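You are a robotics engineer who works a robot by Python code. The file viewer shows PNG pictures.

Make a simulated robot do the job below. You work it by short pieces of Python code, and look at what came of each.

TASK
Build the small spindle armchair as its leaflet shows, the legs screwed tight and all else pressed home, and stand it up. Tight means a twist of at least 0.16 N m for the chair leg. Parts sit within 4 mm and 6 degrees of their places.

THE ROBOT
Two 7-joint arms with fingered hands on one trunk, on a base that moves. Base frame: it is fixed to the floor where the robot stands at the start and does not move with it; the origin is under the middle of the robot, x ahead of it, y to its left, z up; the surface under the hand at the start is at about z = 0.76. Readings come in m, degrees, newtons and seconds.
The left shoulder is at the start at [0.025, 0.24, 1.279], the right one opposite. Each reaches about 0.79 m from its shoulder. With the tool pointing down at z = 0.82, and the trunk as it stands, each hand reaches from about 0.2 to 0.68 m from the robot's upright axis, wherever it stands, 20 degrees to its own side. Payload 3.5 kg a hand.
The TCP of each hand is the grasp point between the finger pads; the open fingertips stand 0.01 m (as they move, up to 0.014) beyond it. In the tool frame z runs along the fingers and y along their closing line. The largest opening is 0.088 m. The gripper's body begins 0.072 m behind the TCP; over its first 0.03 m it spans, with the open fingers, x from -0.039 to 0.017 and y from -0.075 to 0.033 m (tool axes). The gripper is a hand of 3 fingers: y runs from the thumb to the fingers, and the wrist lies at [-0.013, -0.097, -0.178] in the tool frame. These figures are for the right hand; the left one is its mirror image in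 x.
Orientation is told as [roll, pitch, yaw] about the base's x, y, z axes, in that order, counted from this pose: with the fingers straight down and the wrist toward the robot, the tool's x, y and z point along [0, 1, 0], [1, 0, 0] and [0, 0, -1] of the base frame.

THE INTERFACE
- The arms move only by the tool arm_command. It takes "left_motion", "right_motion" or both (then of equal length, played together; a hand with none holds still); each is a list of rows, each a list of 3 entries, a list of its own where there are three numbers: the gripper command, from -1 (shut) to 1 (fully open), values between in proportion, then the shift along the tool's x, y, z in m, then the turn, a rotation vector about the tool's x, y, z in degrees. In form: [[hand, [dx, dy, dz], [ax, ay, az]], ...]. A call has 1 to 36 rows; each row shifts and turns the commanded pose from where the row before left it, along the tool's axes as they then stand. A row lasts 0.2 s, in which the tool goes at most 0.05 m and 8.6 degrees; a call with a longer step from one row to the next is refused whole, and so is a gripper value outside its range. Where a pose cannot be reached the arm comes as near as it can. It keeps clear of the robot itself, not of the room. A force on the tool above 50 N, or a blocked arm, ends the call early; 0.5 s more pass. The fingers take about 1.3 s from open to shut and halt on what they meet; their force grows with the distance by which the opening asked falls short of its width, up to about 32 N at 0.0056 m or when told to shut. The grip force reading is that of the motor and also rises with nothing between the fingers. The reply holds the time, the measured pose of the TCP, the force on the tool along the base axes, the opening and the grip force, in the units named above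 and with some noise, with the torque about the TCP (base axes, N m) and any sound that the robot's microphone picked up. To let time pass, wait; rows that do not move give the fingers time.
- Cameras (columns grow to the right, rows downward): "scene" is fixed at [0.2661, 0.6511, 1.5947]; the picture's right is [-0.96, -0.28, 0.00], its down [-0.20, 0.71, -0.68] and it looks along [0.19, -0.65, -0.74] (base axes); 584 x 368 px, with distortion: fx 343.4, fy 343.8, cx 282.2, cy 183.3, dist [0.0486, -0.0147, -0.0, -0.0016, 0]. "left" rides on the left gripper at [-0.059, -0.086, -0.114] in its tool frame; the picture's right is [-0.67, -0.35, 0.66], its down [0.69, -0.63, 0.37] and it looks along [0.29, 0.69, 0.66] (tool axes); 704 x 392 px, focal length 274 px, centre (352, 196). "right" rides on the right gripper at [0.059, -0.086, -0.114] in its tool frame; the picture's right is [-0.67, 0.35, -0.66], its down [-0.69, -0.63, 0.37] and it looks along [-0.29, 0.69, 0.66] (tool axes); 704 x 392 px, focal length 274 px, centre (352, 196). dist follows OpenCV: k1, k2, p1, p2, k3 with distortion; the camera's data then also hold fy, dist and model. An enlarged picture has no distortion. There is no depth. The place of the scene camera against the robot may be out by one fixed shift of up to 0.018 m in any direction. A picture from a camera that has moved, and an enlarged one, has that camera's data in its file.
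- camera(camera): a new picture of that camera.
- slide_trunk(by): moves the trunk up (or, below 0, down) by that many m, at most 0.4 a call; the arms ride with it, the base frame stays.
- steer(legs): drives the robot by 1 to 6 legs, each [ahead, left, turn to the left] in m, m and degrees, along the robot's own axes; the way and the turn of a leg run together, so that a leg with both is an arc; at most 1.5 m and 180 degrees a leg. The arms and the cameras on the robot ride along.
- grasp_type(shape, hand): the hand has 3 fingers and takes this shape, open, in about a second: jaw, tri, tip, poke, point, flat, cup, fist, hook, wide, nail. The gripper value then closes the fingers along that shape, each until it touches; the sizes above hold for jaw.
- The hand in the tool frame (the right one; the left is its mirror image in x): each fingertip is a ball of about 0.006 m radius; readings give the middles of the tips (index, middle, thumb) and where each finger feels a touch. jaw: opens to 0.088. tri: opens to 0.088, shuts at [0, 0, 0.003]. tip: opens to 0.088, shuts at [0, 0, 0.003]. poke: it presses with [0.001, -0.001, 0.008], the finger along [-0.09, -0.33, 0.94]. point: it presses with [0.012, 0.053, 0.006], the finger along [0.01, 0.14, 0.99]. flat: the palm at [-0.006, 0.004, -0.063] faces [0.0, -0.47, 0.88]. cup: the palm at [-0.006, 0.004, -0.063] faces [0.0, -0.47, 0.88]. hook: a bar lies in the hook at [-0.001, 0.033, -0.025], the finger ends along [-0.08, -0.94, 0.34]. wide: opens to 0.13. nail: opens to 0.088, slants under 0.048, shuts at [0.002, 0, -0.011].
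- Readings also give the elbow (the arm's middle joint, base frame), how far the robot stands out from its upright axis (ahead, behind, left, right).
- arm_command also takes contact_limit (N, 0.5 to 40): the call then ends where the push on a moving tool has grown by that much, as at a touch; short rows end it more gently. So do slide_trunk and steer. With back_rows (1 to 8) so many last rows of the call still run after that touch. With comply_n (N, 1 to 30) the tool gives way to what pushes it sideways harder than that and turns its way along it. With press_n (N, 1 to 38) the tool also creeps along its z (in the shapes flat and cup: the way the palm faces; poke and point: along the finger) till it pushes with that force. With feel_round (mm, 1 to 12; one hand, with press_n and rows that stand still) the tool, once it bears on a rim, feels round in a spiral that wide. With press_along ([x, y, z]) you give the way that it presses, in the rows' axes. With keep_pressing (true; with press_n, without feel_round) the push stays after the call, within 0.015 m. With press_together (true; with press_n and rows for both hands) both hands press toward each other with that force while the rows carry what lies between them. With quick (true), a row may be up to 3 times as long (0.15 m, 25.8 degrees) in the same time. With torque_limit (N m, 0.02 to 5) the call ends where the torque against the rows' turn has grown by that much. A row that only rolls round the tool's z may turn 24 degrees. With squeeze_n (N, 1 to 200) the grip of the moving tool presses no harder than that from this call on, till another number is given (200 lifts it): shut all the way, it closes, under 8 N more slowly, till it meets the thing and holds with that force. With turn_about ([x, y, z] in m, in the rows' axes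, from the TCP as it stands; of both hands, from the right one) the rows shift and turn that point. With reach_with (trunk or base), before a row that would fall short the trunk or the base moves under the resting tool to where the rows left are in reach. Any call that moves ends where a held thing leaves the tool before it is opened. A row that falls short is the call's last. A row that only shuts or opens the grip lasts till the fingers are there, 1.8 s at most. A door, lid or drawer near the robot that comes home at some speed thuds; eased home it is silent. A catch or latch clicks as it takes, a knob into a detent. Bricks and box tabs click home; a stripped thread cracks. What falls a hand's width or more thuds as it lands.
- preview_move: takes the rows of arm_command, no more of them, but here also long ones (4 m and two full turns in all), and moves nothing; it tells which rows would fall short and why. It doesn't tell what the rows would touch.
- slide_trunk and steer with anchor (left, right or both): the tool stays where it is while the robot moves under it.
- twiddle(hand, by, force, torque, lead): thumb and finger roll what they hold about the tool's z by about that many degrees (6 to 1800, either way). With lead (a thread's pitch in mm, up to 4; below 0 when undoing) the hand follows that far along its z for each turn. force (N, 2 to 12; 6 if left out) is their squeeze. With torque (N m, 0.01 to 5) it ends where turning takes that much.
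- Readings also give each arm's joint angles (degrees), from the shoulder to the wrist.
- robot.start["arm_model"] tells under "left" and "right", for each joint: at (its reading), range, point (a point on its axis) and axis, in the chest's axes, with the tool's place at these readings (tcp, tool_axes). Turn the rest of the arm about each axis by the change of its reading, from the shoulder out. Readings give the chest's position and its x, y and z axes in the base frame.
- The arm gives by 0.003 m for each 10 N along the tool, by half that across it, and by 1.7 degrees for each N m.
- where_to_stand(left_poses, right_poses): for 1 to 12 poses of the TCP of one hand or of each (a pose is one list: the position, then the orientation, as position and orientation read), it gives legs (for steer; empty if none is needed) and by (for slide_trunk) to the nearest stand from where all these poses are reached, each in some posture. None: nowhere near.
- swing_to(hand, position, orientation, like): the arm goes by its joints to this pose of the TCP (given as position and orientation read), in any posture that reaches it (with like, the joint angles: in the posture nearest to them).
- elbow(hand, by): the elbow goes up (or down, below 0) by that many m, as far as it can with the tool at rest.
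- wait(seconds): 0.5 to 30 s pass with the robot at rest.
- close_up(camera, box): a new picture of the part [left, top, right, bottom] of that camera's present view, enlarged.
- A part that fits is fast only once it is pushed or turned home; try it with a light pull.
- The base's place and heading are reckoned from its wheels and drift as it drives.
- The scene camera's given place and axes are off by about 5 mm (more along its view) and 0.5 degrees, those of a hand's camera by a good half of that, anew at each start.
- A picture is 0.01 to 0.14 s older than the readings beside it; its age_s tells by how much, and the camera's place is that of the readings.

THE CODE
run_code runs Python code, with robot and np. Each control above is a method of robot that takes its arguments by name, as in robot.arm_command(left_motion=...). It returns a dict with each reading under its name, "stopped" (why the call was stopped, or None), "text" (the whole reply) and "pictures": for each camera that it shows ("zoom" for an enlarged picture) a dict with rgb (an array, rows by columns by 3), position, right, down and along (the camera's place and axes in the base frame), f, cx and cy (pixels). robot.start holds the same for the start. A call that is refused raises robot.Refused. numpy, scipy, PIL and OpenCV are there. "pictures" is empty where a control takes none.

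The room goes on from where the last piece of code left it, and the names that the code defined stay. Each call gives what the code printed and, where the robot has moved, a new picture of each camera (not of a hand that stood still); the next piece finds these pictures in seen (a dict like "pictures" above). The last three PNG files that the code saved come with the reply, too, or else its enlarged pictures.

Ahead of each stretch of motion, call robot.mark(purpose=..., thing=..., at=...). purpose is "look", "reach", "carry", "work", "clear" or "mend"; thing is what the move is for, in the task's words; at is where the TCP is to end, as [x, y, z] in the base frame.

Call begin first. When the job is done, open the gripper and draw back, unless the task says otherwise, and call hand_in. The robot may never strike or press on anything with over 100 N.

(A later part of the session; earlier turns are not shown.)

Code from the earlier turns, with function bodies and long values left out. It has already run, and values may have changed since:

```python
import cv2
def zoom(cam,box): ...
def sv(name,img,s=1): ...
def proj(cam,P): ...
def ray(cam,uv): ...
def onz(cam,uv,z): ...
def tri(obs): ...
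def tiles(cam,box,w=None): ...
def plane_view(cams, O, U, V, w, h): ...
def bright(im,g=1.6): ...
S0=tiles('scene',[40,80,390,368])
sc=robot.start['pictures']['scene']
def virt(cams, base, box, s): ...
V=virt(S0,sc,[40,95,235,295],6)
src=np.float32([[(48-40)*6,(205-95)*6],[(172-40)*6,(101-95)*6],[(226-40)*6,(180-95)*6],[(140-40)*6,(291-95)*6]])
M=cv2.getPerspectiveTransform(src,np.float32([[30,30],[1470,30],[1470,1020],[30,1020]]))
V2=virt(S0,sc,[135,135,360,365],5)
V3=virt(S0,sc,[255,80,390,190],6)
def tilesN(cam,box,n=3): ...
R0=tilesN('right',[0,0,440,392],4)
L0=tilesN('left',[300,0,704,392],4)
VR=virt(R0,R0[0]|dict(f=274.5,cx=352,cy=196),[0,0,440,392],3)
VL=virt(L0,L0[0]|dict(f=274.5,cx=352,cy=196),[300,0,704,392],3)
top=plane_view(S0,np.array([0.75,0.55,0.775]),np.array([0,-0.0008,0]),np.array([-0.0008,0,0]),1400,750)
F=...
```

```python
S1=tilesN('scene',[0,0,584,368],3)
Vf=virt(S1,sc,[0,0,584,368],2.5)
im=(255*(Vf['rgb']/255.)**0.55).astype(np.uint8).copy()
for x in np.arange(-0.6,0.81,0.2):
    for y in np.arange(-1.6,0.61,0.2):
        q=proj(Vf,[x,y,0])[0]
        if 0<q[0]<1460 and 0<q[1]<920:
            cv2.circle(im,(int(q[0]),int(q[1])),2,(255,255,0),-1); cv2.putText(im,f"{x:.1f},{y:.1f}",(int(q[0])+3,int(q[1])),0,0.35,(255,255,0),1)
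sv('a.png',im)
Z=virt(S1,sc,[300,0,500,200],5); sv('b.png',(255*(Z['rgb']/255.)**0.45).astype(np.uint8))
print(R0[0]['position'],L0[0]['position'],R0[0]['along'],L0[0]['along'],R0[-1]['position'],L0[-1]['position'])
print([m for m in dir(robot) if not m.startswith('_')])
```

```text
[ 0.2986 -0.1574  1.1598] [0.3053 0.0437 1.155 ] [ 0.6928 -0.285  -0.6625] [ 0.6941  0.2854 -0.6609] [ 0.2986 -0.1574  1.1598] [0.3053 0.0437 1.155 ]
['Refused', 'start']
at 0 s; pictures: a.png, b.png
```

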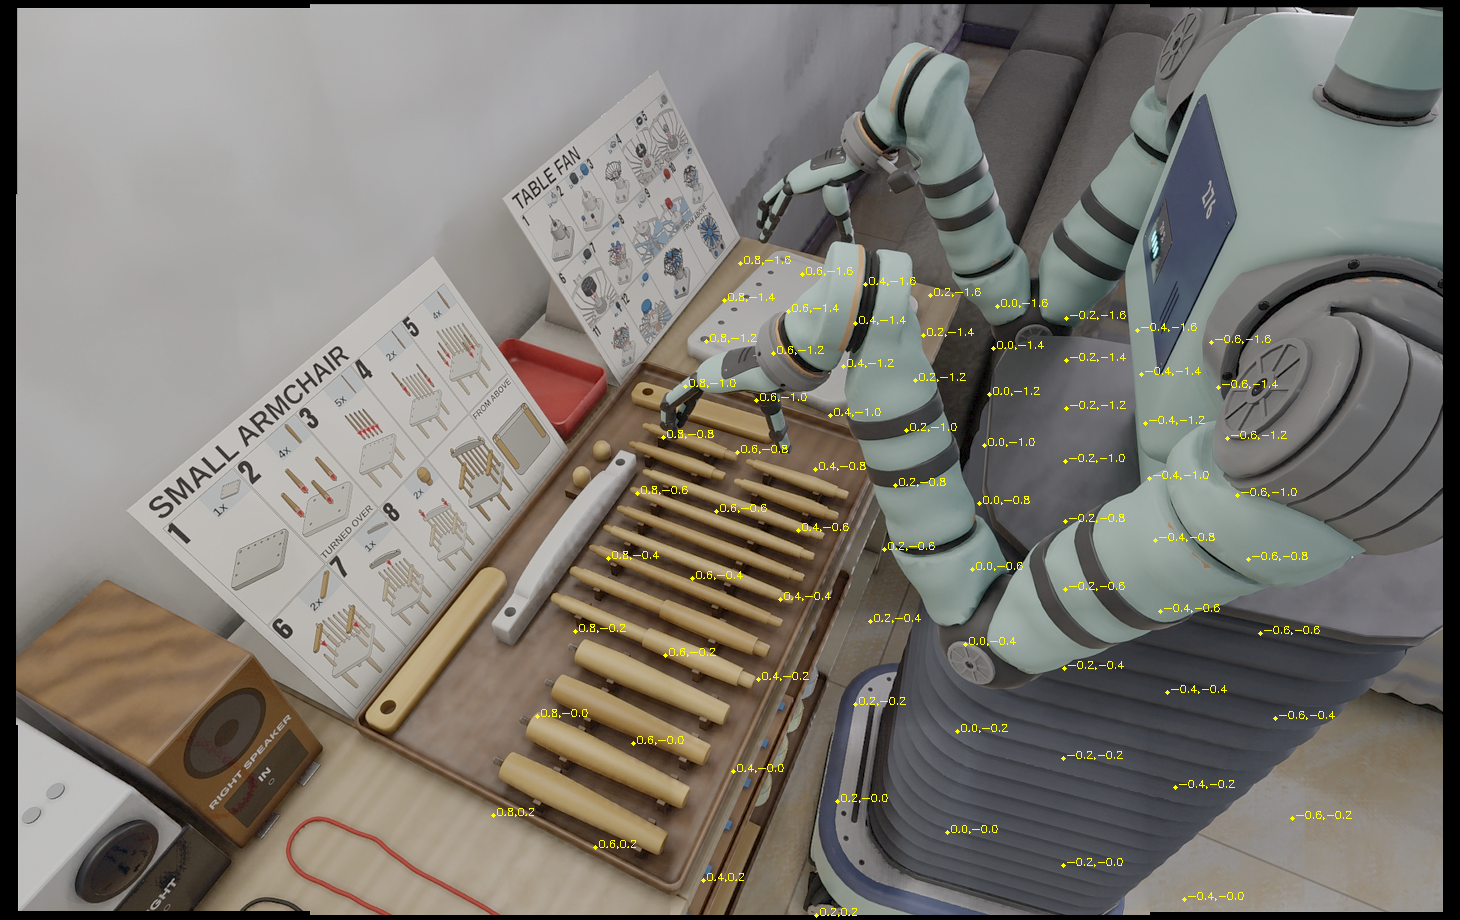

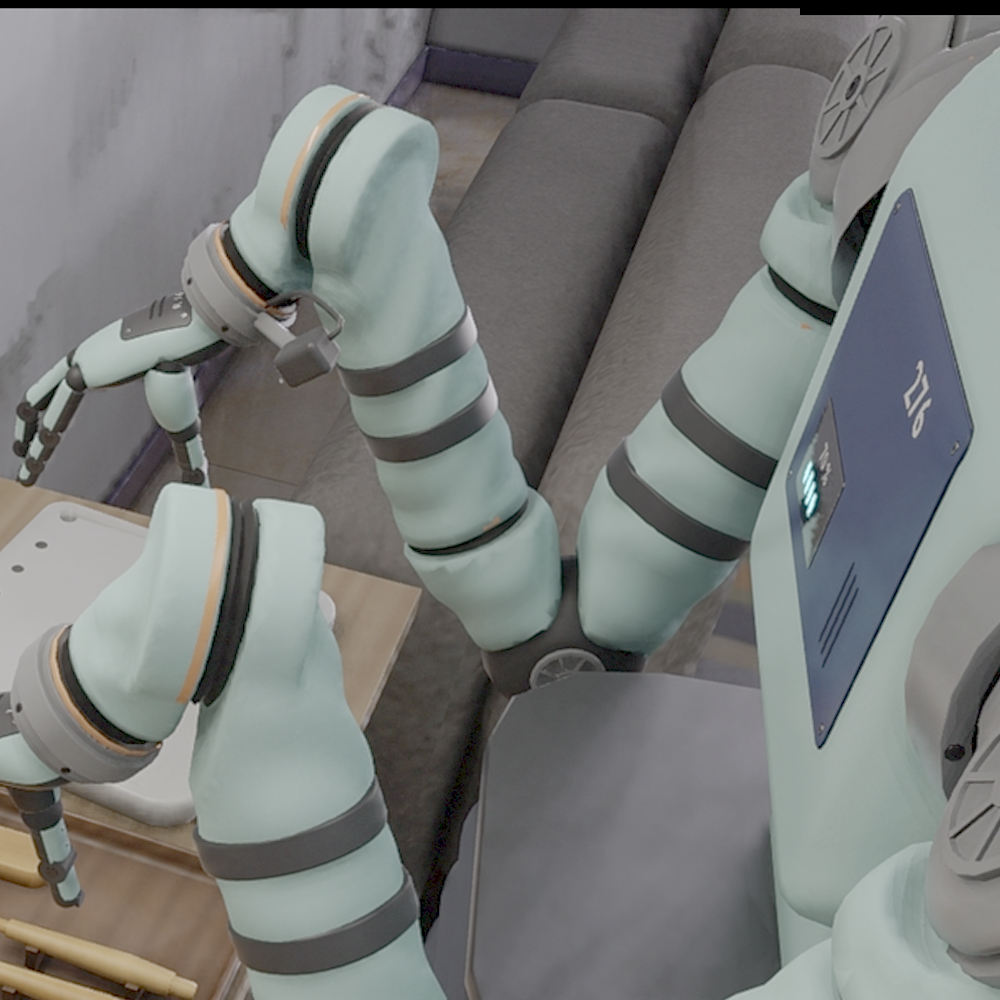

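```python
from scipy.spatial.transform import Rotation as Rot, Slerp
from scipy.optimize import least_squares
R0T=np.array([[0,1,0],[1,0,0],[0,0,-1.]]).T  # columns = tool axes in base
def rpy2R(o): return Rot.from_euler('xyz',o,degrees=True).as_matrix()@R0T
def R2rpy(R): return Rot.from_matrix(R@R0T.T).as_euler('xyz',degrees=True)
def rv(v): return Rot.from_rotvec(np.radians(np.asarray(v,float))).as_matrix()
def Rz(a): return rv([0,0,a])
def Ry(a): return rv([0,a,0])
def Rx(a): return rv([a,0,0])
def unit(v): v=np.asarray(v,float); return v/np.linalg.norm(v)
def Rzy(z,y):
    z=unit(z); y=np.asarray(y,float); y=unit(y-z*(y@z)); return np.stack([np.cross(y,z),y,z],1)
AM=robot.start['arm_model']
AMn={h:{k:np.array(v,float) for k,v in AM[h].items()} for h in AM}
def _rod(a,t):
    K=np.array([[0,-a[2],a[1]],[a[2],0,-a[0]],[-a[1],a[0],0]]); return np.eye(3)+np.sin(t)*K+(1-np.cos(t))*K@K
def fk_chest(h,q):
    m=AMn[h]; R=np.eye(3); t=np.zeros(3); pts=[]; axs=[]
    for i in range(7):
        a=unit(m['axis'][i]); p=m['point'][i]
        pts.append(R@p+t); axs.append(R@a)
        Ri=_rod(a,np.radians(q[i]-m['at'][i]))
        t=R@(p-Ri@p)+t; R=R@Ri
    return R@m['tcp']+t, R@m['tool_axes'].T, np.array(pts), np.array(axs)
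st=robot.start
CH0=(np.array(st['chest position']),np.array(st['chest axes']).T)
def fk(h,q,ch):
    p,R,pts,axs=fk_chest(h,q); return ch[0]+ch[1]@p, ch[1]@R, ch[0]+pts@ch[1].T, axs@ch[1].T
for h in ['left','right']:
    p,R,pts,axs=fk(h,st[h+'_joint angles'],CH0); print(p,st[h+'_position'],R2rpy(R)); print(pts); print((pts-p)@R); print(axs@R)
def ik(h,p,R,ch,q0,it=60,qref=None,w=0.0):
    m=AMn[h]; lo=m['range'][:,0]+3; hi=m['range'][:,1]-3
    q=np.clip(np.array(q0,float),lo,hi)
    for k in range(it):
        pp,RR,pts,axs=fk(h,q,ch)
        e=np.r_[p-pp,0.25*Rot.from_matrix(R@RR.T).as_rotvec()]
        if np.linalg.norm(e)<2e-4: break
        J=np.r_[np.cross(axs,pp-pts).T,0.25*axs.T]
        act=np.ones(7)
        for _ in range(3):
            Ja=J*act; dq=Ja.T@np.linalg.solve(Ja@Ja.T+1e-4*np.eye(6),e)
            bad=((q<=lo+1e-6)&(dq<0))|((q>=hi-1e-6)&(dq>0))
            if not bad.any(): break
            act[bad]=0
        dq=np.degrees(dq); s=max(1,np.abs(dq).max()/20); q=np.clip(q+dq/s,lo,hi)
    return q,np.linalg.norm(e)
def chest_at(x,y,hd,dz=0):
    return (np.array([x,y,0])+Rz(hd)@(CH0[0]+np.array([0,0,dz])), Rz(hd)@CH0[1])
print(robot.preview_move(right_motion=[[1,[0,0,0.1],[0,0,0]]])['text'])
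```

```text
[0.3897 0.1035 1.0418] [0.3926, 0.1026, 1.0392] [ 0.0811 -0.0235 -0.0183]
[[0.0179 0.1737 1.2784]
 [0.0248 0.2408 1.2793]
 [0.0513 0.2375 1.1931]
 [0.1378 0.217  0.9998]
 [0.2025 0.1786 1.0592]
 [0.2928 0.1161 1.2196]
 [0.3259 0.1161 1.1757]]
[[ 0.0704 -0.3717 -0.2366]
 [ 0.1375 -0.3649 -0.2374]
 [ 0.134  -0.3384 -0.1512]
 [ 0.1134 -0.252   0.0421]
 [ 0.075  -0.1872 -0.0174]
 [ 0.0128 -0.0969 -0.1778]
 [ 0.0127 -0.0637 -0.1339]]
[[-0.9558 -0.0084  0.294 ]
 [-0.0994  0.9499 -0.2959]
 [ 0.037  -0.2936 -0.9551]
 [-0.8935 -0.4378  0.1   ]
 [ 0.3202 -0.4649  0.8253]
 [-0.155  -0.9813  0.1133]
 [-0.0001 -0.6018 -0.7985]]
[ 0.3811 -0.216   1.0467] [0.3836, -0.2158, 1.045] [-0.1031  0.0479 -0.0173]
[[ 0.0179 -0.1723  1.2784]
 [ 0.0231 -0.2395  1.2789]
 [ 0.0426 -0.2325  1.191 ]
 [ 0.116  -0.2158  0.992 ]
 [ 0.1869 -0.2187  1.0567]
 [ 0.2843 -0.2283  1.2246]
 [ 0.3174 -0.2284  1.1806]]
[[ 0.0431 -0.3634 -0.2315]
 [-0.0241 -0.3581 -0.2319]
 [-0.0169 -0.3386 -0.144 ]
 [ 0.0002 -0.265   0.0549]
 [-0.0028 -0.1942 -0.0098]
 [-0.0127 -0.0969 -0.1778]
 [-0.0126 -0.0638 -0.1339]]
[[-0.9559  0.0086 -0.2936]
 [-0.0769 -0.972   0.2218]
 [ 0.0794  0.2158  0.9731]
 [-0.9968  0.0279  0.0751]
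 [-0.0512  0.5003 -0.8642]
 [-0.4666  0.8836 -0.0395]
 [-0.      0.6018  0.7985]]
every row is in reach
right fingertips at the last pose, as now bent (base frame): [[0.431, -0.211, 0.944], [0.432, -0.225, 0.943], [0.332, -0.216, 0.945]]
at 0 s; pictures: scene
```

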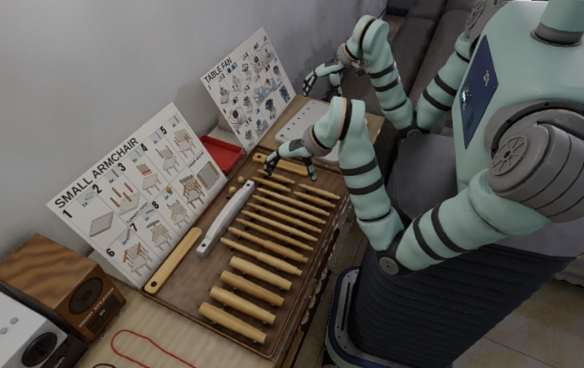

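```python
def pose(r,h): return np.array(r[h+'_position'],float), rpy2R(r[h+'_orientation'])
def tips(r,h):
    p,R=pose(r,h); return p+np.array(r[h+'_fingertips'])@R.T
def overlay(cam,pts,rad=None,col=(255,0,0),g=1.6,im=None):
    im=bright(cam['rgb'],g).copy() if im is None else im
    for P in pts:
        q=proj(cam,P)[0]; d=np.linalg.norm(P-cam['position'])
        if (P-cam['position'])@cam['along']<=0: continue
        r=3 if rad is None else rad*cam['f']/d
        cv2.circle(im,(int(q[0]*16),int(q[1]*16)),int(r*16),col,1,cv2.LINE_AA,4); cv2.circle(im,(int(q[0]*16),int(q[1]*16)),16,col,-1,cv2.LINE_AA,4)
    return im
Vt=virt(S0,sc,[255,135,325,190],14)
sv('a.png',overlay(Vt,tips(st,'left'),0.006))
zr=zoom('right',[260,130,480,380]); zl=zoom('left',[260,130,480,380])
def gam(im,g=0.5): return (255*(im/255.)**g).astype(np.uint8)
zr2=virt(tilesN('right',[260,130,480,380],4),R0[0]|dict(f=274.5,cx=352,cy=196),[260,130,440,380],4)
zl2=virt(tilesN('left',[260,130,480,380],4),L0[0]|dict(f=274.5,cx=352,cy=196),[264,130,444,380],4)
sv('b.png',np.hstack([overlay(zl2,tips(st,'left'),0.006,im=gam(zl2['rgb'])),overlay(zr2,tips(st,'right'),0.006,im=gam(zr2['rgb']))]))
Vt2=virt(tiles('scene',[295,60,350,110]),sc,[295,60,350,110],14)
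sv('c.png',overlay(Vt2,tips(st,'right'),0.006))
```

```text
at 0 s; pictures: a.png, b.png, c.png
```

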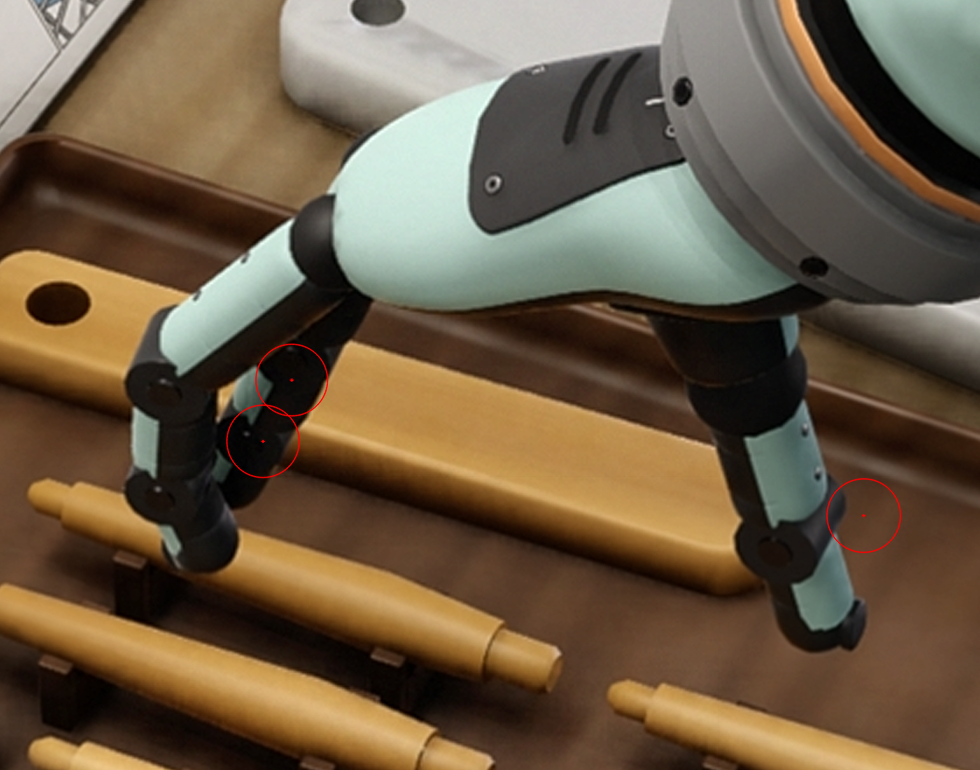

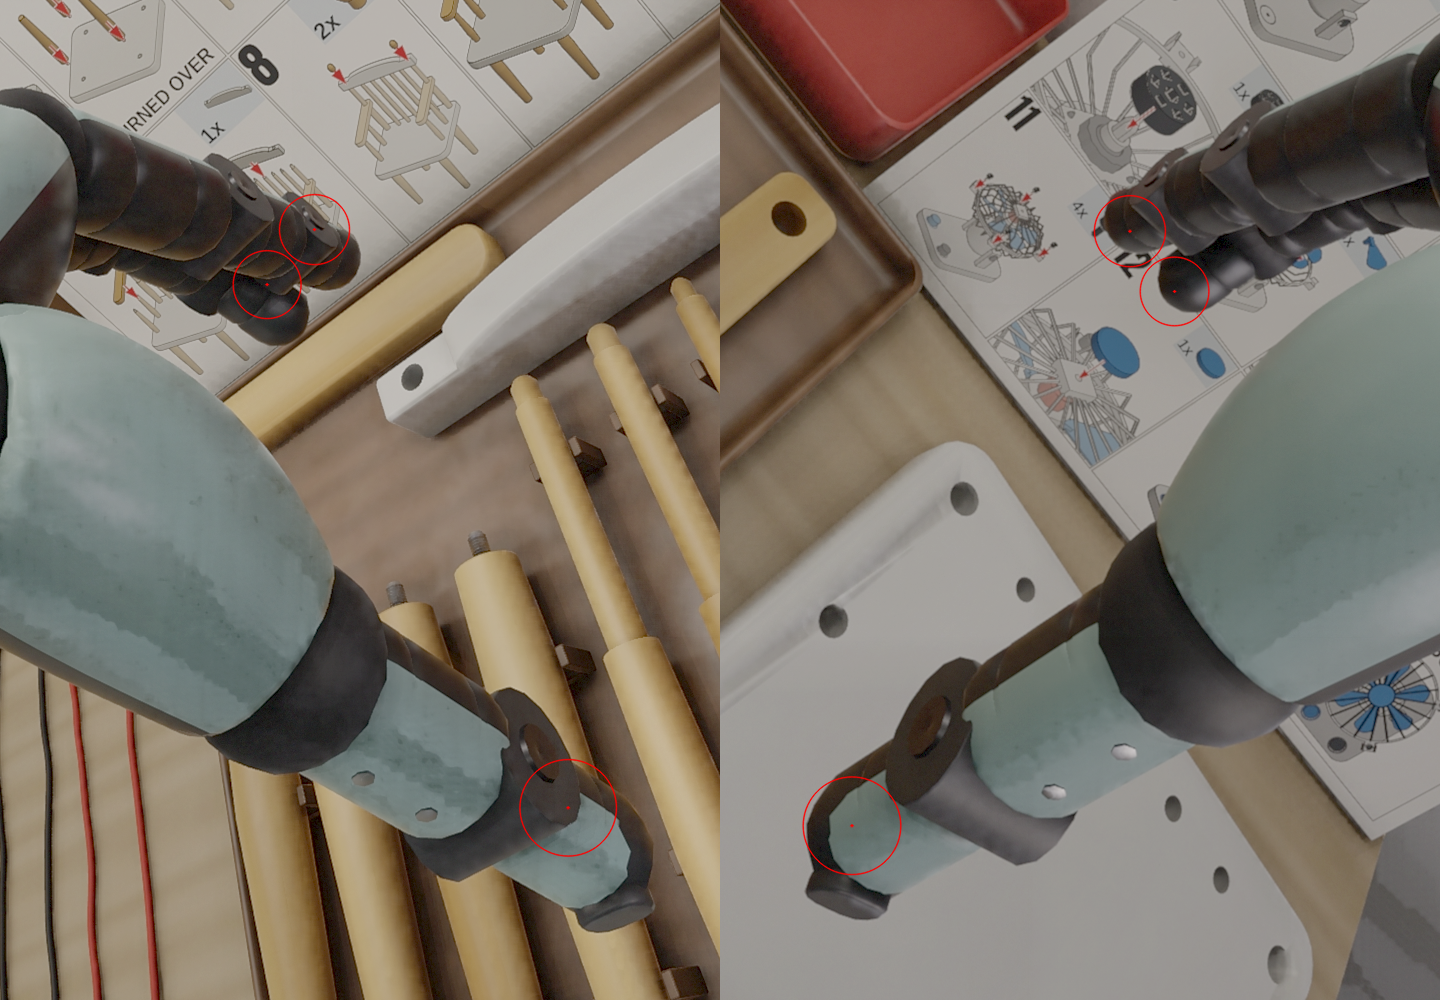

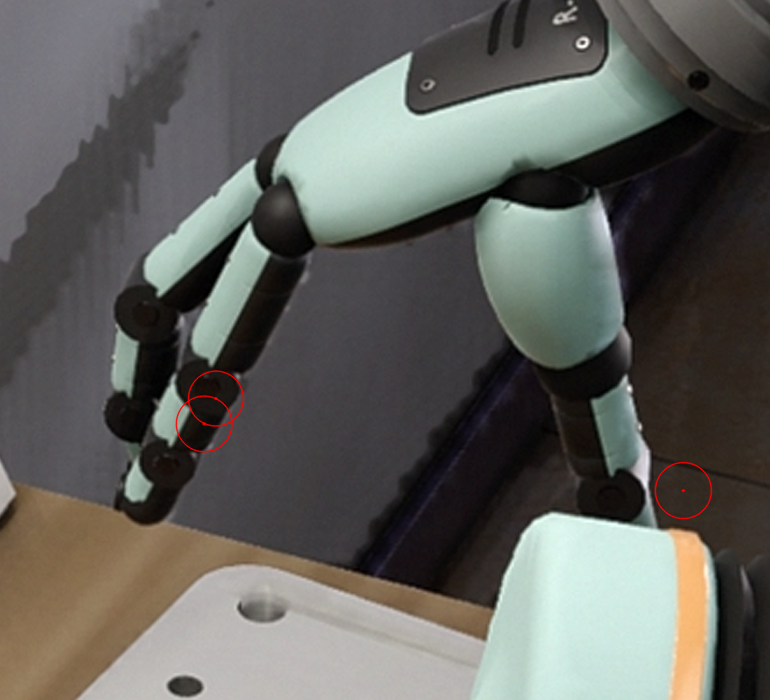

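```python
CAL={'scene':np.zeros(6),'left':np.zeros(6),'right':np.zeros(6)}  # shift (m) and turn (deg) in the camera's own axes
def fix(cam,c=None):
    c=CAL[cam['name']] if c is None else c
    B=np.stack([cam['right'],cam['down'],cam['along']],1)
    u,s_,vt=np.linalg.svd(B); B=u@vt
    B2=B@rv(c[3:]); o=dict(cam); o['position']=cam['position']+B@c[:3]; o['right'],o['down'],o['along']=B2.T
    if cam.get('W') is not None:
        Rw,tw=cam['W']; o['position']=Rw@o['position']+tw
        for k in ('right','down','along'): o[k]=Rw@o[k]
    return o
for c in [V,V2,V3,Vt,Vt2,Vf]+S0+S1: c['name']='scene'
for c in [VR,zr2]+R0: c['name']='right'
for c in [VL,zl2]+L0: c['name']='left'
tl=tips(st,'left'); tr=tips(st,'right')
KNOWN=[(Vt,(232,480),tl[0],0.002),(Vt,(203,537),tl[1],0.002),(Vt,(815,615),tl[2],0.002),(Vt2,(147,497),tr[0],0.002),
(zl2,(330,260),tl[0],0.001),(zl2,(278,316),tl[1],0.001),(zl2,(605,858),tl[2],0.001),
(zr2,(415,222),tr[0],0.001),(zr2,(467,283),tr[1],0.001),(zr2,(136,838),tr[2],0.001)]
LEVEL=[['hP1','hS1','hS4','hS5','hP2'],['crestR','crestL'],['knobR','knobL'],['S1t','S2t','S3t','S4t','S5t'],['P1t','P2t'],['A1t','A2t','A3t','A4t']]
def rayres(cam,uv,P):
    d=P-cam['position']; z=d@cam['along']; q=proj(cam,P)[0]
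    return (q-np.array(uv))/cam['f']*z
def BA(F,KNOWN,LEVEL,sig=0.0004):
    keys=list(F); names=['scene','left','right']
    x0=np.r_[np.concatenate([CAL[n] for n in names]),np.concatenate([tri([(fix(c),u) for c,u in F[k]])[0] for k in keys])]
    def res(x):
        cal={n:x[6*i:6*i+6] for i,n in enumerate(names)}; P={k:x[18+3*i:21+3*i] for i,k in enumerate(keys)}
        cache={}
        def fc(c):
            if id(c) not in cache: cache[id(c)]=fix(c,cal[c['name']])
            return cache[id(c)]
        r=[cal['scene']/np.array([.012,.012,.014,.5,.5,.5]),cal['left']/np.array([.003,.003,.004,.3,.3,.3]),cal['right']/np.array([.003,.003,.004,.3,.3,.3])]
        for k in keys:
            for c,u in F[k]: r.append(rayres(fc(c),u,P[k])/(sig*(1.5 if c['name']=='scene' else 1)))
        for c,u,p,s in KNOWN: r.append(rayres(fc(c),u,p)/s)
        for g in LEVEL:
            z=np.array([P[k][2] for k in g if k in P]); r.append((z-z.mean())/0.0005)
        return np.concatenate(r)
    s=least_squares(res,x0,loss='soft_l1',x_scale=np.r_[np.tile([.001]*3+[.1]*3,3),np.full(3*len(keys),.001)])
    cov=np.linalg.inv(s.jac.T@s.jac); sd=np.sqrt(np.diag(cov))
    for i,n in enumerate(names): CAL[n]=s.x[6*i:6*i+6]; print(n,CAL[n],'sd',sd[6*i:6*i+6])
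    print('rms',np.sqrt(np.mean(s.fun**2)))
    return {k:s.x[18+3*i:21+3*i] for i,k in enumerate(keys)}
PT=BA(F,KNOWN,LEVEL)
for k in PT: print(k,PT[k],tri([(fix(c),u) for c,u in F[k]])[1])
```

```text
scene [ 0.0027 -0.0129  0.0117  0.2391  0.4616  0.225 ] sd [0.0037 0.0031 0.0058 0.1908 0.2332 0.21  ]
left [-0.0029 -0.0065 -0.0027 -0.1387  0.0751  0.0034] sd [0.0011 0.0011 0.0013 0.2279 0.2301 0.1618]
right [-0.0015 -0.0002  0.0045 -0.4642  0.0284 -0.151 ] sd [0.0009 0.0011 0.0014 0.2602 0.1958 0.1483]
rms 0.5715917981094364
armRhole [ 0.5793 -0.1933  0.7835] [0.0009 0.0006 0.0007]
crestR [ 0.5662 -0.0433  0.7987] [0.0002 0.0003 0.0002]
crestL [0.6076 0.1976 0.7986] [0.0003 0.0003]
knobR [ 0.5991 -0.0632  0.7898] [0.0007 0.0006 0.0002]
knobL [ 0.6075 -0.0141  0.79  ] [0.0003 0.0002 0.0004]
hP1 [ 0.5346 -0.3214  0.785 ] [0.0004 0.0004]
hS1 [ 0.5216 -0.3663  0.785 ] [0.0001 0.0001]
hS4 [ 0.489  -0.4773  0.7849] [0.0001 0.0001]
hS5 [ 0.478  -0.5135  0.7849] [0.0001 0.0001]
hP2 [ 0.4652 -0.5583  0.7849] [0.0002 0.0002]
S5t [ 0.5391 -0.0478  0.7839] [0.0007 0.0005 0.0002]
S4t [ 0.5444 -0.0154  0.7839] [0.0004 0.0002 0.0003]
S3t [0.5504 0.0176 0.7839] [0.0005 0.0002 0.0003]
S2t [0.5556 0.05   0.7839] [0.0002 0.0004 0.0002]
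S1t [0.5616 0.0828 0.7839] [0.0002 0.0002 0.    ]
P2t [0.5709 0.1196 0.784 ] [0.0003 0.0001 0.0003]
P1t [0.5777 0.1593 0.784 ] [0.0001 0.0001]
A1t [ 0.572  -0.0897  0.7843] [0.0003 0.0002 0.0002]
A2t [ 0.5658 -0.126   0.7841] [0.0003 0.0003 0.0005]
A3t [ 0.4231 -0.0636  0.7838] [0.0001 0.0001 0.0002]
A4t [ 0.4168 -0.1003  0.7839] [0.0003 0.0003 0.0005]
L4t [0.5349 0.213  0.7844] [0.0002 0.0002]
L3t [0.5424 0.2582 0.7846] [0.0004 0.0004]
at 0 s; pictures: none, as the robot has not moved
```

```python
def topview(cams,x1,y1,x0,y0,z,res=0.0004,grid=0.05,g=0.7):
    w=int((y1-y0)/res); h=int((x1-x0)/res)
    im=plane_view([fix(c) for c in cams],np.array([x1,y1,z]),np.array([0,-res,0]),np.array([-res,0,0]),w,h)
    im=gam(im,g).copy()
    if grid:
        for x in np.arange(np.ceil(x0/grid)*grid,x1,grid):
            for y in np.arange(np.ceil(y0/grid)*grid,y1,grid):
                u,v=int(round((y1-y)/res)),int(round((x1-x)/res)); cv2.drawMarker(im,(u,v),(0,255,255),cv2.MARKER_CROSS,7,1)
            cv2.putText(im,f"{x:.2f}",(2,int((x1-x)/res)),0,0.4,(255,0,0),1)
        for y in np.arange(np.ceil(y0/grid)*grid,y1,grid): cv2.putText(im,f"{y:.2f}",(int((y1-y)/res)-15,10),0,0.4,(255,0,0),1)
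    return im
sv('a.png',topview(S0,0.70,0.45,0.25,-0.25,0.784,0.0005))
sv('b.png',np.hstack([topview(S0,0.62,-0.18,0.18,-0.62,0.785,0.0006),topview(R0,0.62,-0.18,0.18,-0.62,0.785,0.0006,g=0.55)]))
```

```text
at 0 s; pictures: a.png, b.png
```

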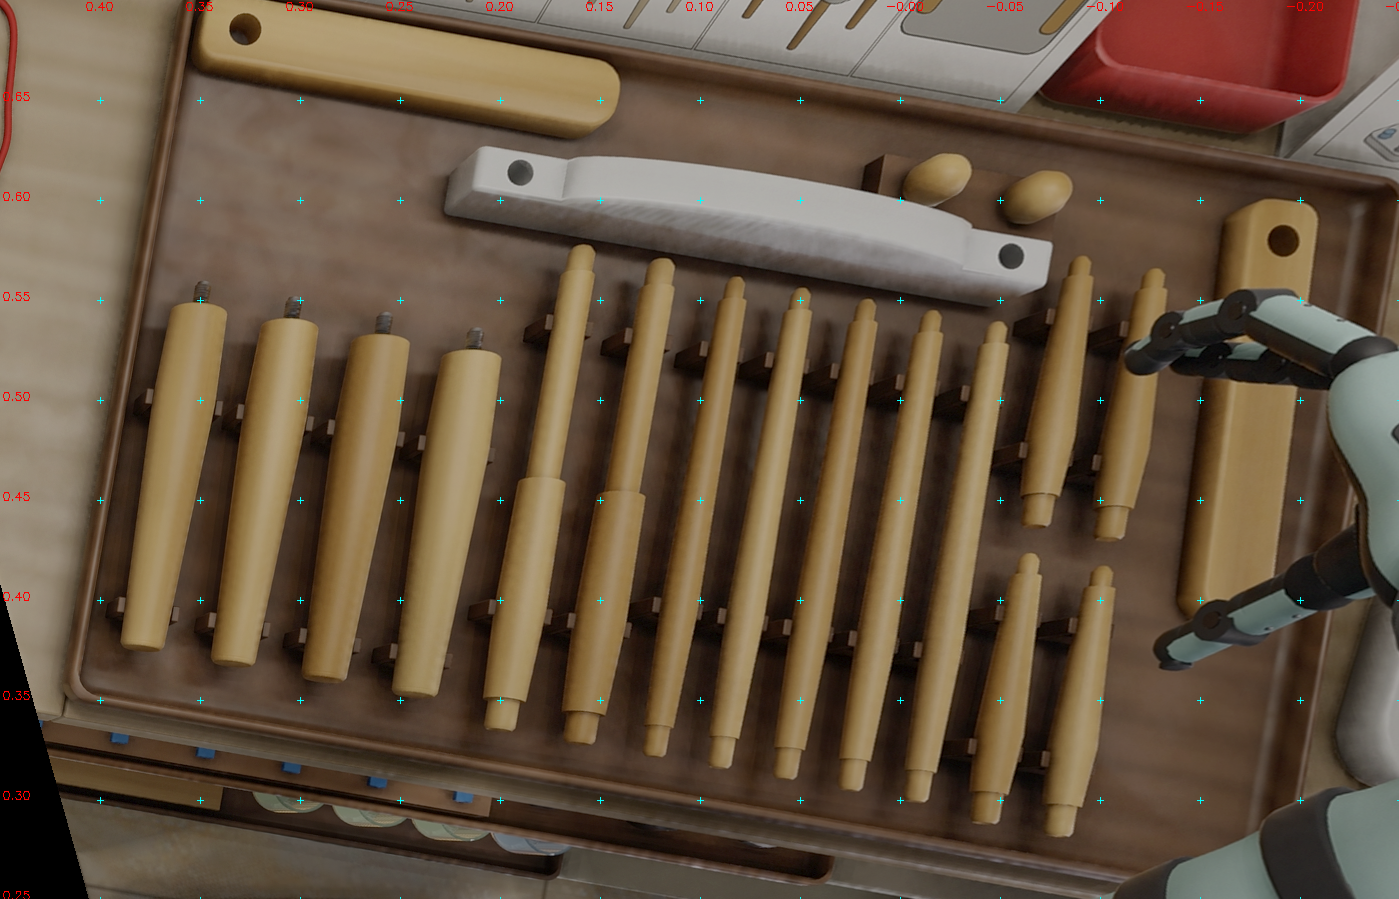

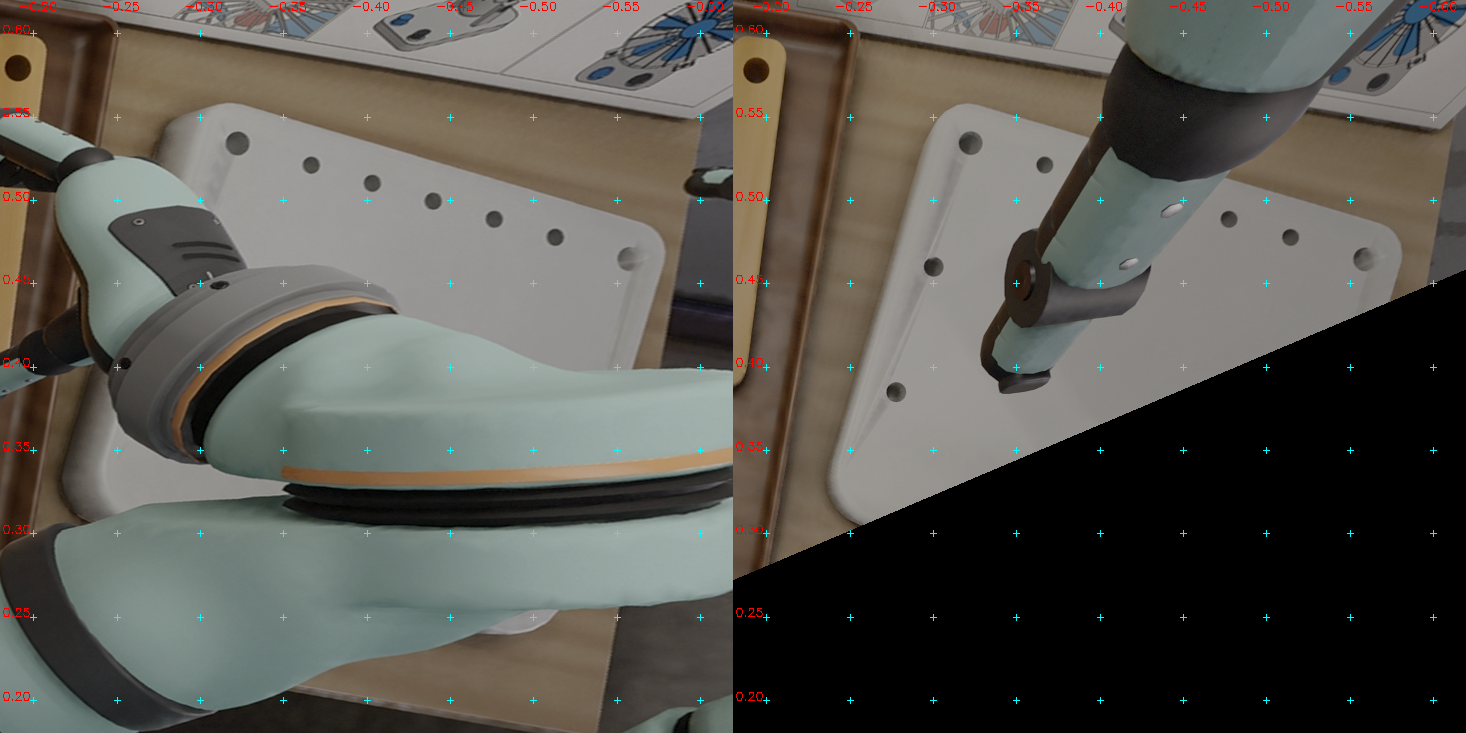

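```python
ZT=0.762
print('table corner FR',onz(fix(V3),(1162/1.5,340/1.5),ZT),'leaflet foot R',onz(fix(V3),(371/1.5,133/1.5),ZT),'leaflet foot L',onz(fix(V2),(565,98),ZT))
print('table front L',onz(fix(V2),(697,1122),ZT),'tray corner far R',onz(fix(V2),(612,52),0.776),'tray rim R',onz(fix(V2),(1020,180),0.776))
print('tray corner',tri([(fix(V2),(610,50)),(fix(VR),(928,598)),(fix(VL),(915,37))]))
print('fan leaflet top-left',tri([(fix(Vf),(503,198)),(fix(VR),(1308,209))]))
print('fan leaflet bot-right',tri([(fix(V3),(371/1.5,133/1.5)),(fix(VR),(1275,1017))]))
print('fan leaflet bot-left',tri([(fix(V2),(565,98)),(fix(VR),(888,532)),(fix(VL),(781,121))]))
for z in (0.7,0.75,0.8,0.85,0.9): print(z,[onz(fix(Vf),u,z) for u in [(1003,337),(1068,336),(976,475),(1330,640)]])
for z in (0.15,0.2,0.25,0.3): print(z,[onz(fix(Vf),u,z) for u in [(820,850),(838,720),(870,668)]])
sv('a.png',gam(virt(S1,sc,[290,150,420,368],5)['rgb'],0.45))
```

```text
table corner FR [ 0.1766 -0.5702  0.762 ] leaflet foot R [ 0.5574 -0.6342  0.762 ] leaflet foot L [ 0.6302 -0.2133  0.762 ]
table front L [0.3458 0.4119 0.762 ] tray corner far R [ 0.6079 -0.2549  0.776 ] tray rim R [ 0.3021 -0.2056  0.776 ]
tray corner (array([ 0.6075, -0.2545,  0.7777]), array([0.0016, 0.0012, 0.0025]))
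fan leaflet top-left (array([ 0.7745, -0.236 ,  1.0255]), array([0.0001, 0.0001]))
fan leaflet bot-right (array([ 0.556 , -0.625 ,  0.7702]), array([0.002, 0.002]))
fan leaflet bot-left (array([ 0.6306, -0.2109,  0.7671]), array([0.0028, 0.0014, 0.0014]))
0.7 [array([ 0.0936, -0.5613,  0.7   ]), array([-0.0092, -0.5932,  0.7   ]), array([ 0.117 , -0.2394,  0.7   ]), array([-0.3062, -0.0854,  0.7   ])]
0.75 [array([ 0.1033, -0.4945,  0.75  ]), array([ 0.0063, -0.5246,  0.75  ]), array([ 0.1255, -0.1906,  0.75  ]), array([-0.2741, -0.0453,  0.75  ])]
0.8 [array([ 0.1131, -0.4277,  0.8   ]), array([ 0.0218, -0.4561,  0.8   ]), array([ 0.1339, -0.1419,  0.8   ]), array([-0.242 , -0.0051,  0.8   ])]
0.85 [array([ 0.1228, -0.361 ,  0.85  ]), array([ 0.0373, -0.3875,  0.85  ]), array([ 0.1424, -0.0931,  0.85  ]), array([-0.2099,  0.0351,  0.85  ])]
0.9 [array([ 0.1326, -0.2942,  0.9   ]), array([ 0.0528, -0.319 ,  0.9   ]), array([ 0.1508, -0.0443,  0.9   ]), array([-0.1778,  0.0753,  0.9   ])]
0.15 [array([0.2152, 0.121 , 0.15  ]), array([ 0.2248, -0.108 ,  0.15  ]), array([ 0.1846, -0.227 ,  0.15  ])]
0.2 [array([0.217 , 0.1388, 0.2   ]), array([ 0.2263, -0.0824,  0.2   ]), array([ 0.1875, -0.1972,  0.2   ])]
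0.25 [array([0.2188, 0.1565, 0.25  ]), array([ 0.2279, -0.0567,  0.25  ]), array([ 0.1904, -0.1674,  0.25  ])]
0.3 [array([0.2207, 0.1743, 0.3   ]), array([ 0.2294, -0.031 ,  0.3   ]), array([ 0.1933, -0.1376,  0.3   ])]
at 0 s; pictures: a.png
```

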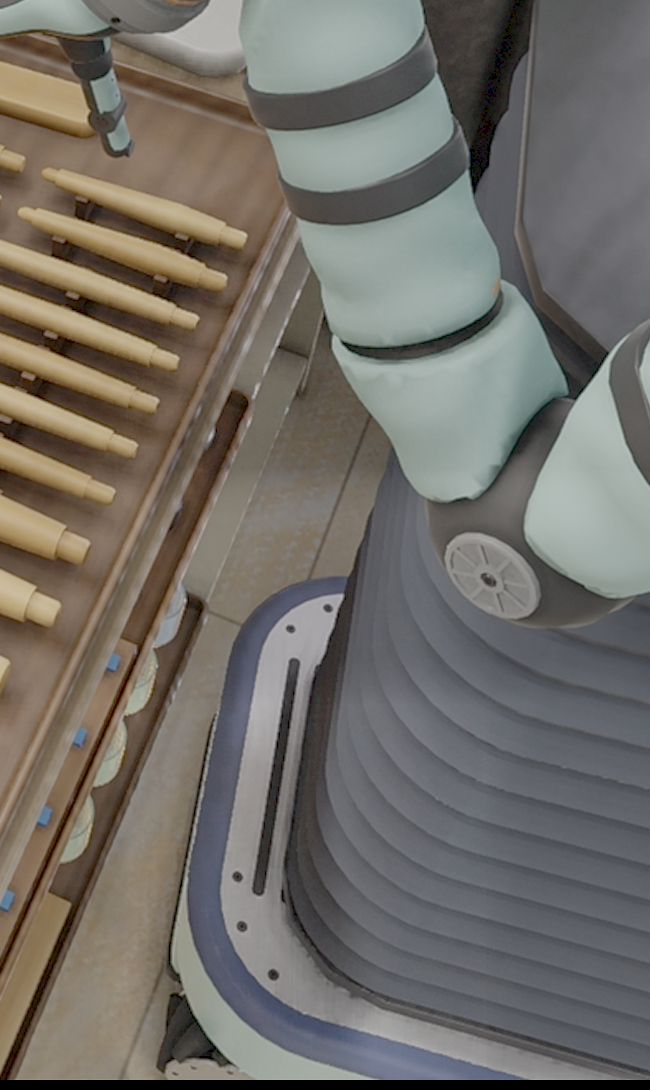

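```python
TH=-9.8
RT=Rz(TH)
def T2B(p): return RT@np.asarray(p,float)
def B2T(p): return RT.T@np.asarray(p,float)
def segbox(a,b,lo,hi):
    t=np.linspace(0,1,9)[:,None]; P=a+(b-a)*t
    return np.linalg.norm(np.maximum(0,np.maximum(lo-P,P-hi)),axis=1).min()
def body_clear(h,q):
    p,R,pts,axs=fk_chest(h,q)
    segs=[(pts[2]+(pts[3]-pts[2])*0.3,pts[3],0.045),(pts[3],pts[5],0.045),(pts[5],p,0.04)]
    boxes=[(np.array([-0.1,-0.11,-0.3]),np.array([0.12,0.11,0.15])),(np.array([-0.2,-0.14,-0.9]),np.array([0.19,0.14,-0.3]))]
    return min(segbox(a,b,lo,hi)-r for a,b,r in segs for lo,hi in boxes)
rng=np.random.default_rng(0)
def margin(h,q): m=AMn[h]['range']; return np.minimum(q-m[:,0],m[:,1]-q).min()
def solve(h,p,R,ch,n=14):
    m=AMn[h]; out=[]
    for k in range(n):
        q0=m['at'].copy() if k==0 else np.r_[rng.uniform(0,70),rng.uniform(-10,40),rng.uniform(-50,50),rng.uniform(40,120),rng.uniform(-150,150),rng.uniform(-150,150),rng.uniform(-160,160)]
        q,e=ik(h,np.asarray(p,float),R,ch,q0,it=40)
        if e<1e-3:
            pts=fk(h,q,ch)[2]; out.append((min(body_clear(h,q),0.03)*1000+min(margin(h,q),20),q,body_clear(h,q),pts[3]))
    out.sort(key=lambda a:-a[0]); return out
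def ori(yaw=0,pitch=0,roll=0): return Rz(yaw)@Ry(pitch)@Rx(roll)@R0T
DOWN=np.array([0,0,-1.])
def hz(h,az,el=0,camup=False):
    # horizontal hand, z toward azimuth az, dipping el; camera below (or on top)
    z=Rz(az)@np.array([np.cos(np.radians(el)),0,-np.sin(np.radians(el))]); y=Rz(az)@np.array([0,-1.,0])
    if h=='right': y=-y
    if camup: y=-y
    return Rzy(z,y)
for k in PT: print(k,B2T(PT[k]))
tests=[
('leg1 pick','left',[0.39,0.44,0.784],ori(-90)),
('leg1 pick tilt15','left',[0.39,0.44,0.784],Rx(15)@ori(-90)),
('handover L','left',[0.45,-0.1,0.9],hz('left',-90,0,True)),
('handover R','right',[0.45,-0.1,0.99],ori(0)),
('screw farR','right',[0.55,-0.44,0.955],ori(0)),
('screw farL','right',[0.55,-0.24,0.955],ori(0)),
('screw nearR','right',[0.38,-0.44,0.955],ori(0)),
('flip L','left',[0.36,-0.19,0.772],ori(0,0,-50)),
('flip L end','left',[0.57,-0.19,0.772],ori(0,0,-50)),
('flip R','right',[0.36,-0.48,0.772],ori(0,0,50)),
('flip R end','right',[0.57,-0.48,0.772],ori(0,0,50)),
('S1 pick','left',[0.42,0.177,0.784],ori(-90)),
('S5 pick','left',[0.42,0.045,0.784],ori(-90)),
('S5 pick R','right',[0.42,0.045,0.784],ori(90)),
('ins postR az0','left',[0.56,-0.46,1.07],hz('left',0)),
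('ins postR az-30','left',[0.56,-0.46,1.07],hz('left',-30)),
('ins postL az-30','left',[0.56,-0.21,1.07],hz('left',-30)),
('ins mid az-30','left',[0.56,-0.337,1.07],hz('left',-30)),
('ins mid R az30','right',[0.56,-0.337,1.07],hz('right',30)),
('ins armR az-60','left',[0.41,-0.46,1.05],hz('left',-60)),
('armL pick','left',[0.615,0.355,0.775],ori(0)),
('armR pick','right',[0.51,-0.095,0.775],ori(90)),
('crest pick','left',[0.565,0.176,0.80],ori(0)),
('crest put','left',[0.56,-0.337,1.22],ori(0)),
]
import time
t0=time.time()
for by in (-0.12,-0.22):
  print('base y',by)
  for nm,h,p,R in tests:
    row=[]
    for dz in (-0.15,0,0.1):
        s=solve(h,p,R,chest_at(0,by,0,dz),8)
        row.append('   -   ' if not s else f"{s[0][2]*1000:.0f}mm m{margin(h,s[0][1]):.0f} {np.round(s[0][1]).astype(int).tolist()}")
    print(f"{nm:18s}",' | '.join(row))
print(time.time()-t0)
```

```text
armRhole [ 0.6038 -0.0919  0.7835]
crestR [0.5653 0.0537 0.7987]
crestL [0.5651 0.2982 0.7986]
knobR [0.6011 0.0397 0.7898]
knobL [0.6011 0.0895 0.79  ]
hP1 [ 0.5815 -0.2258  0.785 ]
hS1 [ 0.5764 -0.2722  0.785 ]
hS4 [ 0.5631 -0.3871  0.7849]
hS5 [ 0.5584 -0.4246  0.7849]
hP2 [ 0.5534 -0.471   0.7849]
S5t [0.5394 0.0446 0.7839]
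S4t [0.5391 0.0775 0.7839]
S3t [0.5394 0.111  0.7839]
S2t [0.5389 0.1438 0.7839]
S1t [0.5393 0.1772 0.7839]
P2t [0.5422 0.215  0.784 ]
P1t [0.5421 0.2553 0.784 ]
A1t [0.579  0.009  0.7843]
A2t [ 0.579  -0.0278  0.7841]
A3t [0.4278 0.0094 0.7838]
A4t [ 0.4278 -0.0279  0.7839]
L4t [0.4908 0.3009 0.7844]
L3t [0.4906 0.3468 0.7846]
base y -0.12
leg1 pick          198mm m25 [38, 52, 13, 27, 115, -139, -74] |    -    |    -   
leg1 pick tilt15   191mm m22 [27, 45, 22, 56, 104, -142, -60] |    -    |    -   
handover L         151mm m41 [26, 41, -49, 103, 24, 3, 109] | 54mm m28 [10, 5, -13, 70, 126, -48, -9] |    -   
handover R         119mm m3 [71, 20, -49, 106, 161, 142, -161] | 31mm m18 [32, -5, -33, 100, 30, -121, 82] | 100mm m7 [90, 15, -116, 89, -157, 69, -78]
screw farR         119mm m34 [43, 16, 19, 97, 57, -130, 41] | 135mm m44 [27, 21, 5, 89, 46, -93, 31] | 137mm m45 [24, 22, -3, 75, 39, -69, 23]
screw farL         81mm m25 [47, 2, -4, 97, 46, -131, 64] | 96mm m31 [34, 8, -17, 88, 32, -98, 56] | 90mm m32 [31, 9, -23, 74, 23, -75, 52]
screw nearR        222mm m6 [111, 102, -122, 138, 69, -56, 86] | 201mm m18 [-1, 49, -8, 126, 56, -87, 58] | 140mm m32 [-7, 21, 1, 112, 40, -78, 28]
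flip L             60mm m3 [34, 30, -72, 110, 161, 51, -76] | -0mm m36 [14, 13, -56, 76, -7, -18, 101] | -6mm m24 [28, 1, -82, 32, -104, -24, -132]
flip L end         83mm m27 [39, 4, -28, 60, 52, -38, 50] |    -    |    -   
flip R             123mm m35 [2, 12, 41, 95, 105, -113, 24] | 138mm m42 [3, 19, 28, 59, 104, -86, -14] |    -   
flip R end         144mm m34 [41, 25, 39, 36, 82, -90, -1] |    -    |    -   
S1 pick            177mm m47 [22, 39, -5, 87, 117, -117, -36] | 169mm m55 [24, 37, -24, 60, 109, -88, -70] |    -   
S5 pick            155mm m49 [26, 31, -18, 95, 104, -107, -25] | 153mm m54 [28, 31, -38, 69, 100, -75, -56] | 117mm m28 [36, 18, -46, 30, 112, -63, -89]
S5 pick R          88mm m30 [72, 7, -78, 63, 102, -52, -15] |    -    |    -   
ins postR az0         -    |    -    |    -   
ins postR az-30    33mm m11 [98, -12, -86, 30, 58, 15, -55] |    -    |    -   
ins postL az-30    154mm m52 [73, 38, -68, 92, -24, 0, 14] | 111mm m38 [41, 15, -39, 78, -79, 27, 13] | 119mm m43 [63, 20, -93, 58, -112, -40, 116]
ins mid az-30      107mm m40 [83, 17, -73, 73, -37, -6, 32] | 89mm m31 [75, 8, -88, 56, -99, -24, 101] | 35mm m9 [68, -14, -109, 13, -103, -48, 136]
ins mid R az30     216mm m52 [66, 78, -74, 92, 7, 48, -34] | 206mm m66 [46, 63, -64, 78, -4, 55, -45] | 184mm m56 [38, 48, -56, 58, -20, 67, -51]
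ins armR az-60     70mm m25 [91, 2, -84, 64, 25, 25, -38] | 41mm m11 [69, -12, -77, 39, -9, 41, -40] |    -   
armL pick          166mm m35 [45, 37, 0, 37, 60, -62, -5] |    -    |    -   
armR pick          78mm m25 [50, 2, -19, 55, 81, -95, -34] |    -    |    -   
crest pick         154mm m53 [30, 30, -11, 85, 50, -85, 41] | 149mm m52 [31, 29, -28, 59, 40, -49, 34] |    -   
crest put             -    |    -    |    -   
base y -0.22
leg1 pick             -    |    -    |    -   
leg1 pick tilt15      -    |    -    |    -   
handover L         52mm m21 [8, -2, 14, 102, 102, -79, 41] | 104mm m33 [8, 10, 0, 69, 128, -65, 0] |    -   
handover R         90mm m38 [98, 15, -75, 88, 93, -109, 128] | 23mm m3 [41, -16, -37, 80, 127, 115, -169] | 39mm m13 [41, -10, -49, 68, 20, -95, 91]
screw farR         102mm m32 [44, 9, 7, 100, 53, -132, 54] | 117mm m38 [29, 15, -7, 92, 39, -96, 44] | 120mm m39 [26, 16, -13, 78, 30, -73, 39]
screw farL         87mm m28 [57, 5, -23, 87, 53, -126, 83] | 72mm m23 [41, 0, -25, 78, 26, -97, 66] | 70mm m23 [39, 0, -31, 62, 17, -75, 64]
screw nearR        176mm m3 [37, 63, -27, 141, 89, -119, 106] | 81mm m14 [1, 6, -4, 130, 145, 112, 151] | 90mm m29 [-4, 17, -15, 115, 27, -83, 44]
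flip L             47mm m28 [-3, 17, -27, 116, 44, -54, 59] | 49mm m47 [6, 24, -47, 84, 35, -13, 54] | 50mm m39 [18, 16, -64, 48, 25, 17, 61]
flip L end         104mm m34 [32, 11, -18, 69, 64, -48, 38] |    -    |    -   
flip R             80mm m25 [-3, 2, 29, 109, 93, -103, 27] | 120mm m35 [-4, 12, 14, 76, 97, -70, -9] | 126mm m29 [11, 15, 11, 31, 116, -64, -45]
flip R end         114mm m35 [33, 12, 29, 60, 79, -85, 12] |    -    |    -   
S1 pick            187mm m37 [23, 44, 3, 72, 123, -127, -45] | 171mm m36 [30, 38, -14, 38, 112, -99, -85] |    -   
S5 pick            172mm m49 [22, 37, -8, 90, 114, -115, -33] | 166mm m57 [25, 35, -27, 63, 107, -84, -66] |    -   
S5 pick R             -    |    -    |    -   
ins postR az0      65mm m27 [102, 4, -93, 70, 11, -57, 40] | 47mm m14 [87, -9, -106, 51, -7, -56, 57] |    -   
ins postR az-30    97mm m36 [84, 13, -73, 68, -41, -5, 35] | 76mm m26 [77, 3, -91, 50, -97, -26, 104] |    -   
ins postL az-30    182mm m45 [66, 52, -62, 99, -16, 10, 0] | 147mm m52 [37, 29, -37, 85, -65, 32, 4] | 117mm m39 [30, 16, -28, 66, -69, 48, -21]
ins mid az-30      145mm m55 [76, 34, -69, 89, -27, -3, 18] | 104mm m35 [44, 12, -42, 74, -76, 23, 13] | 108mm m38 [64, 15, -94, 54, -109, -40, 115]
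ins mid R az30     202mm m45 [75, 70, -81, 99, 26, 31, -43] | 192mm m59 [46, 54, -60, 85, -5, 37, -39] | 168mm m62 [36, 39, -51, 67, -25, 50, -42]
ins armR az-60     110mm m39 [70, 16, -62, 87, -49, 23, 17] | 74mm m24 [45, 1, -50, 70, -73, 46, -6] | 68mm m22 [68, -1, -108, 45, -122, -56, 138]
armL pick             -    |    -    |    -   
armR pick          63mm m19 [70, -4, -53, 28, 106, -67, -43] |    -    |    -   
crest pick         167mm m58 [29, 35, 0, 77, 56, -80, 24] | 162mm m46 [32, 34, -21, 48, 56, -43, 10] |    -   
crest put             -    | 25mm m19 [133, 5, -128, 52, -68, 60, -134] | 48mm m12 [75, -11, -25, 56, 41, -111, 84]
40.022578716278076
at 0 s; pictures: none, as the robot has not moved
```

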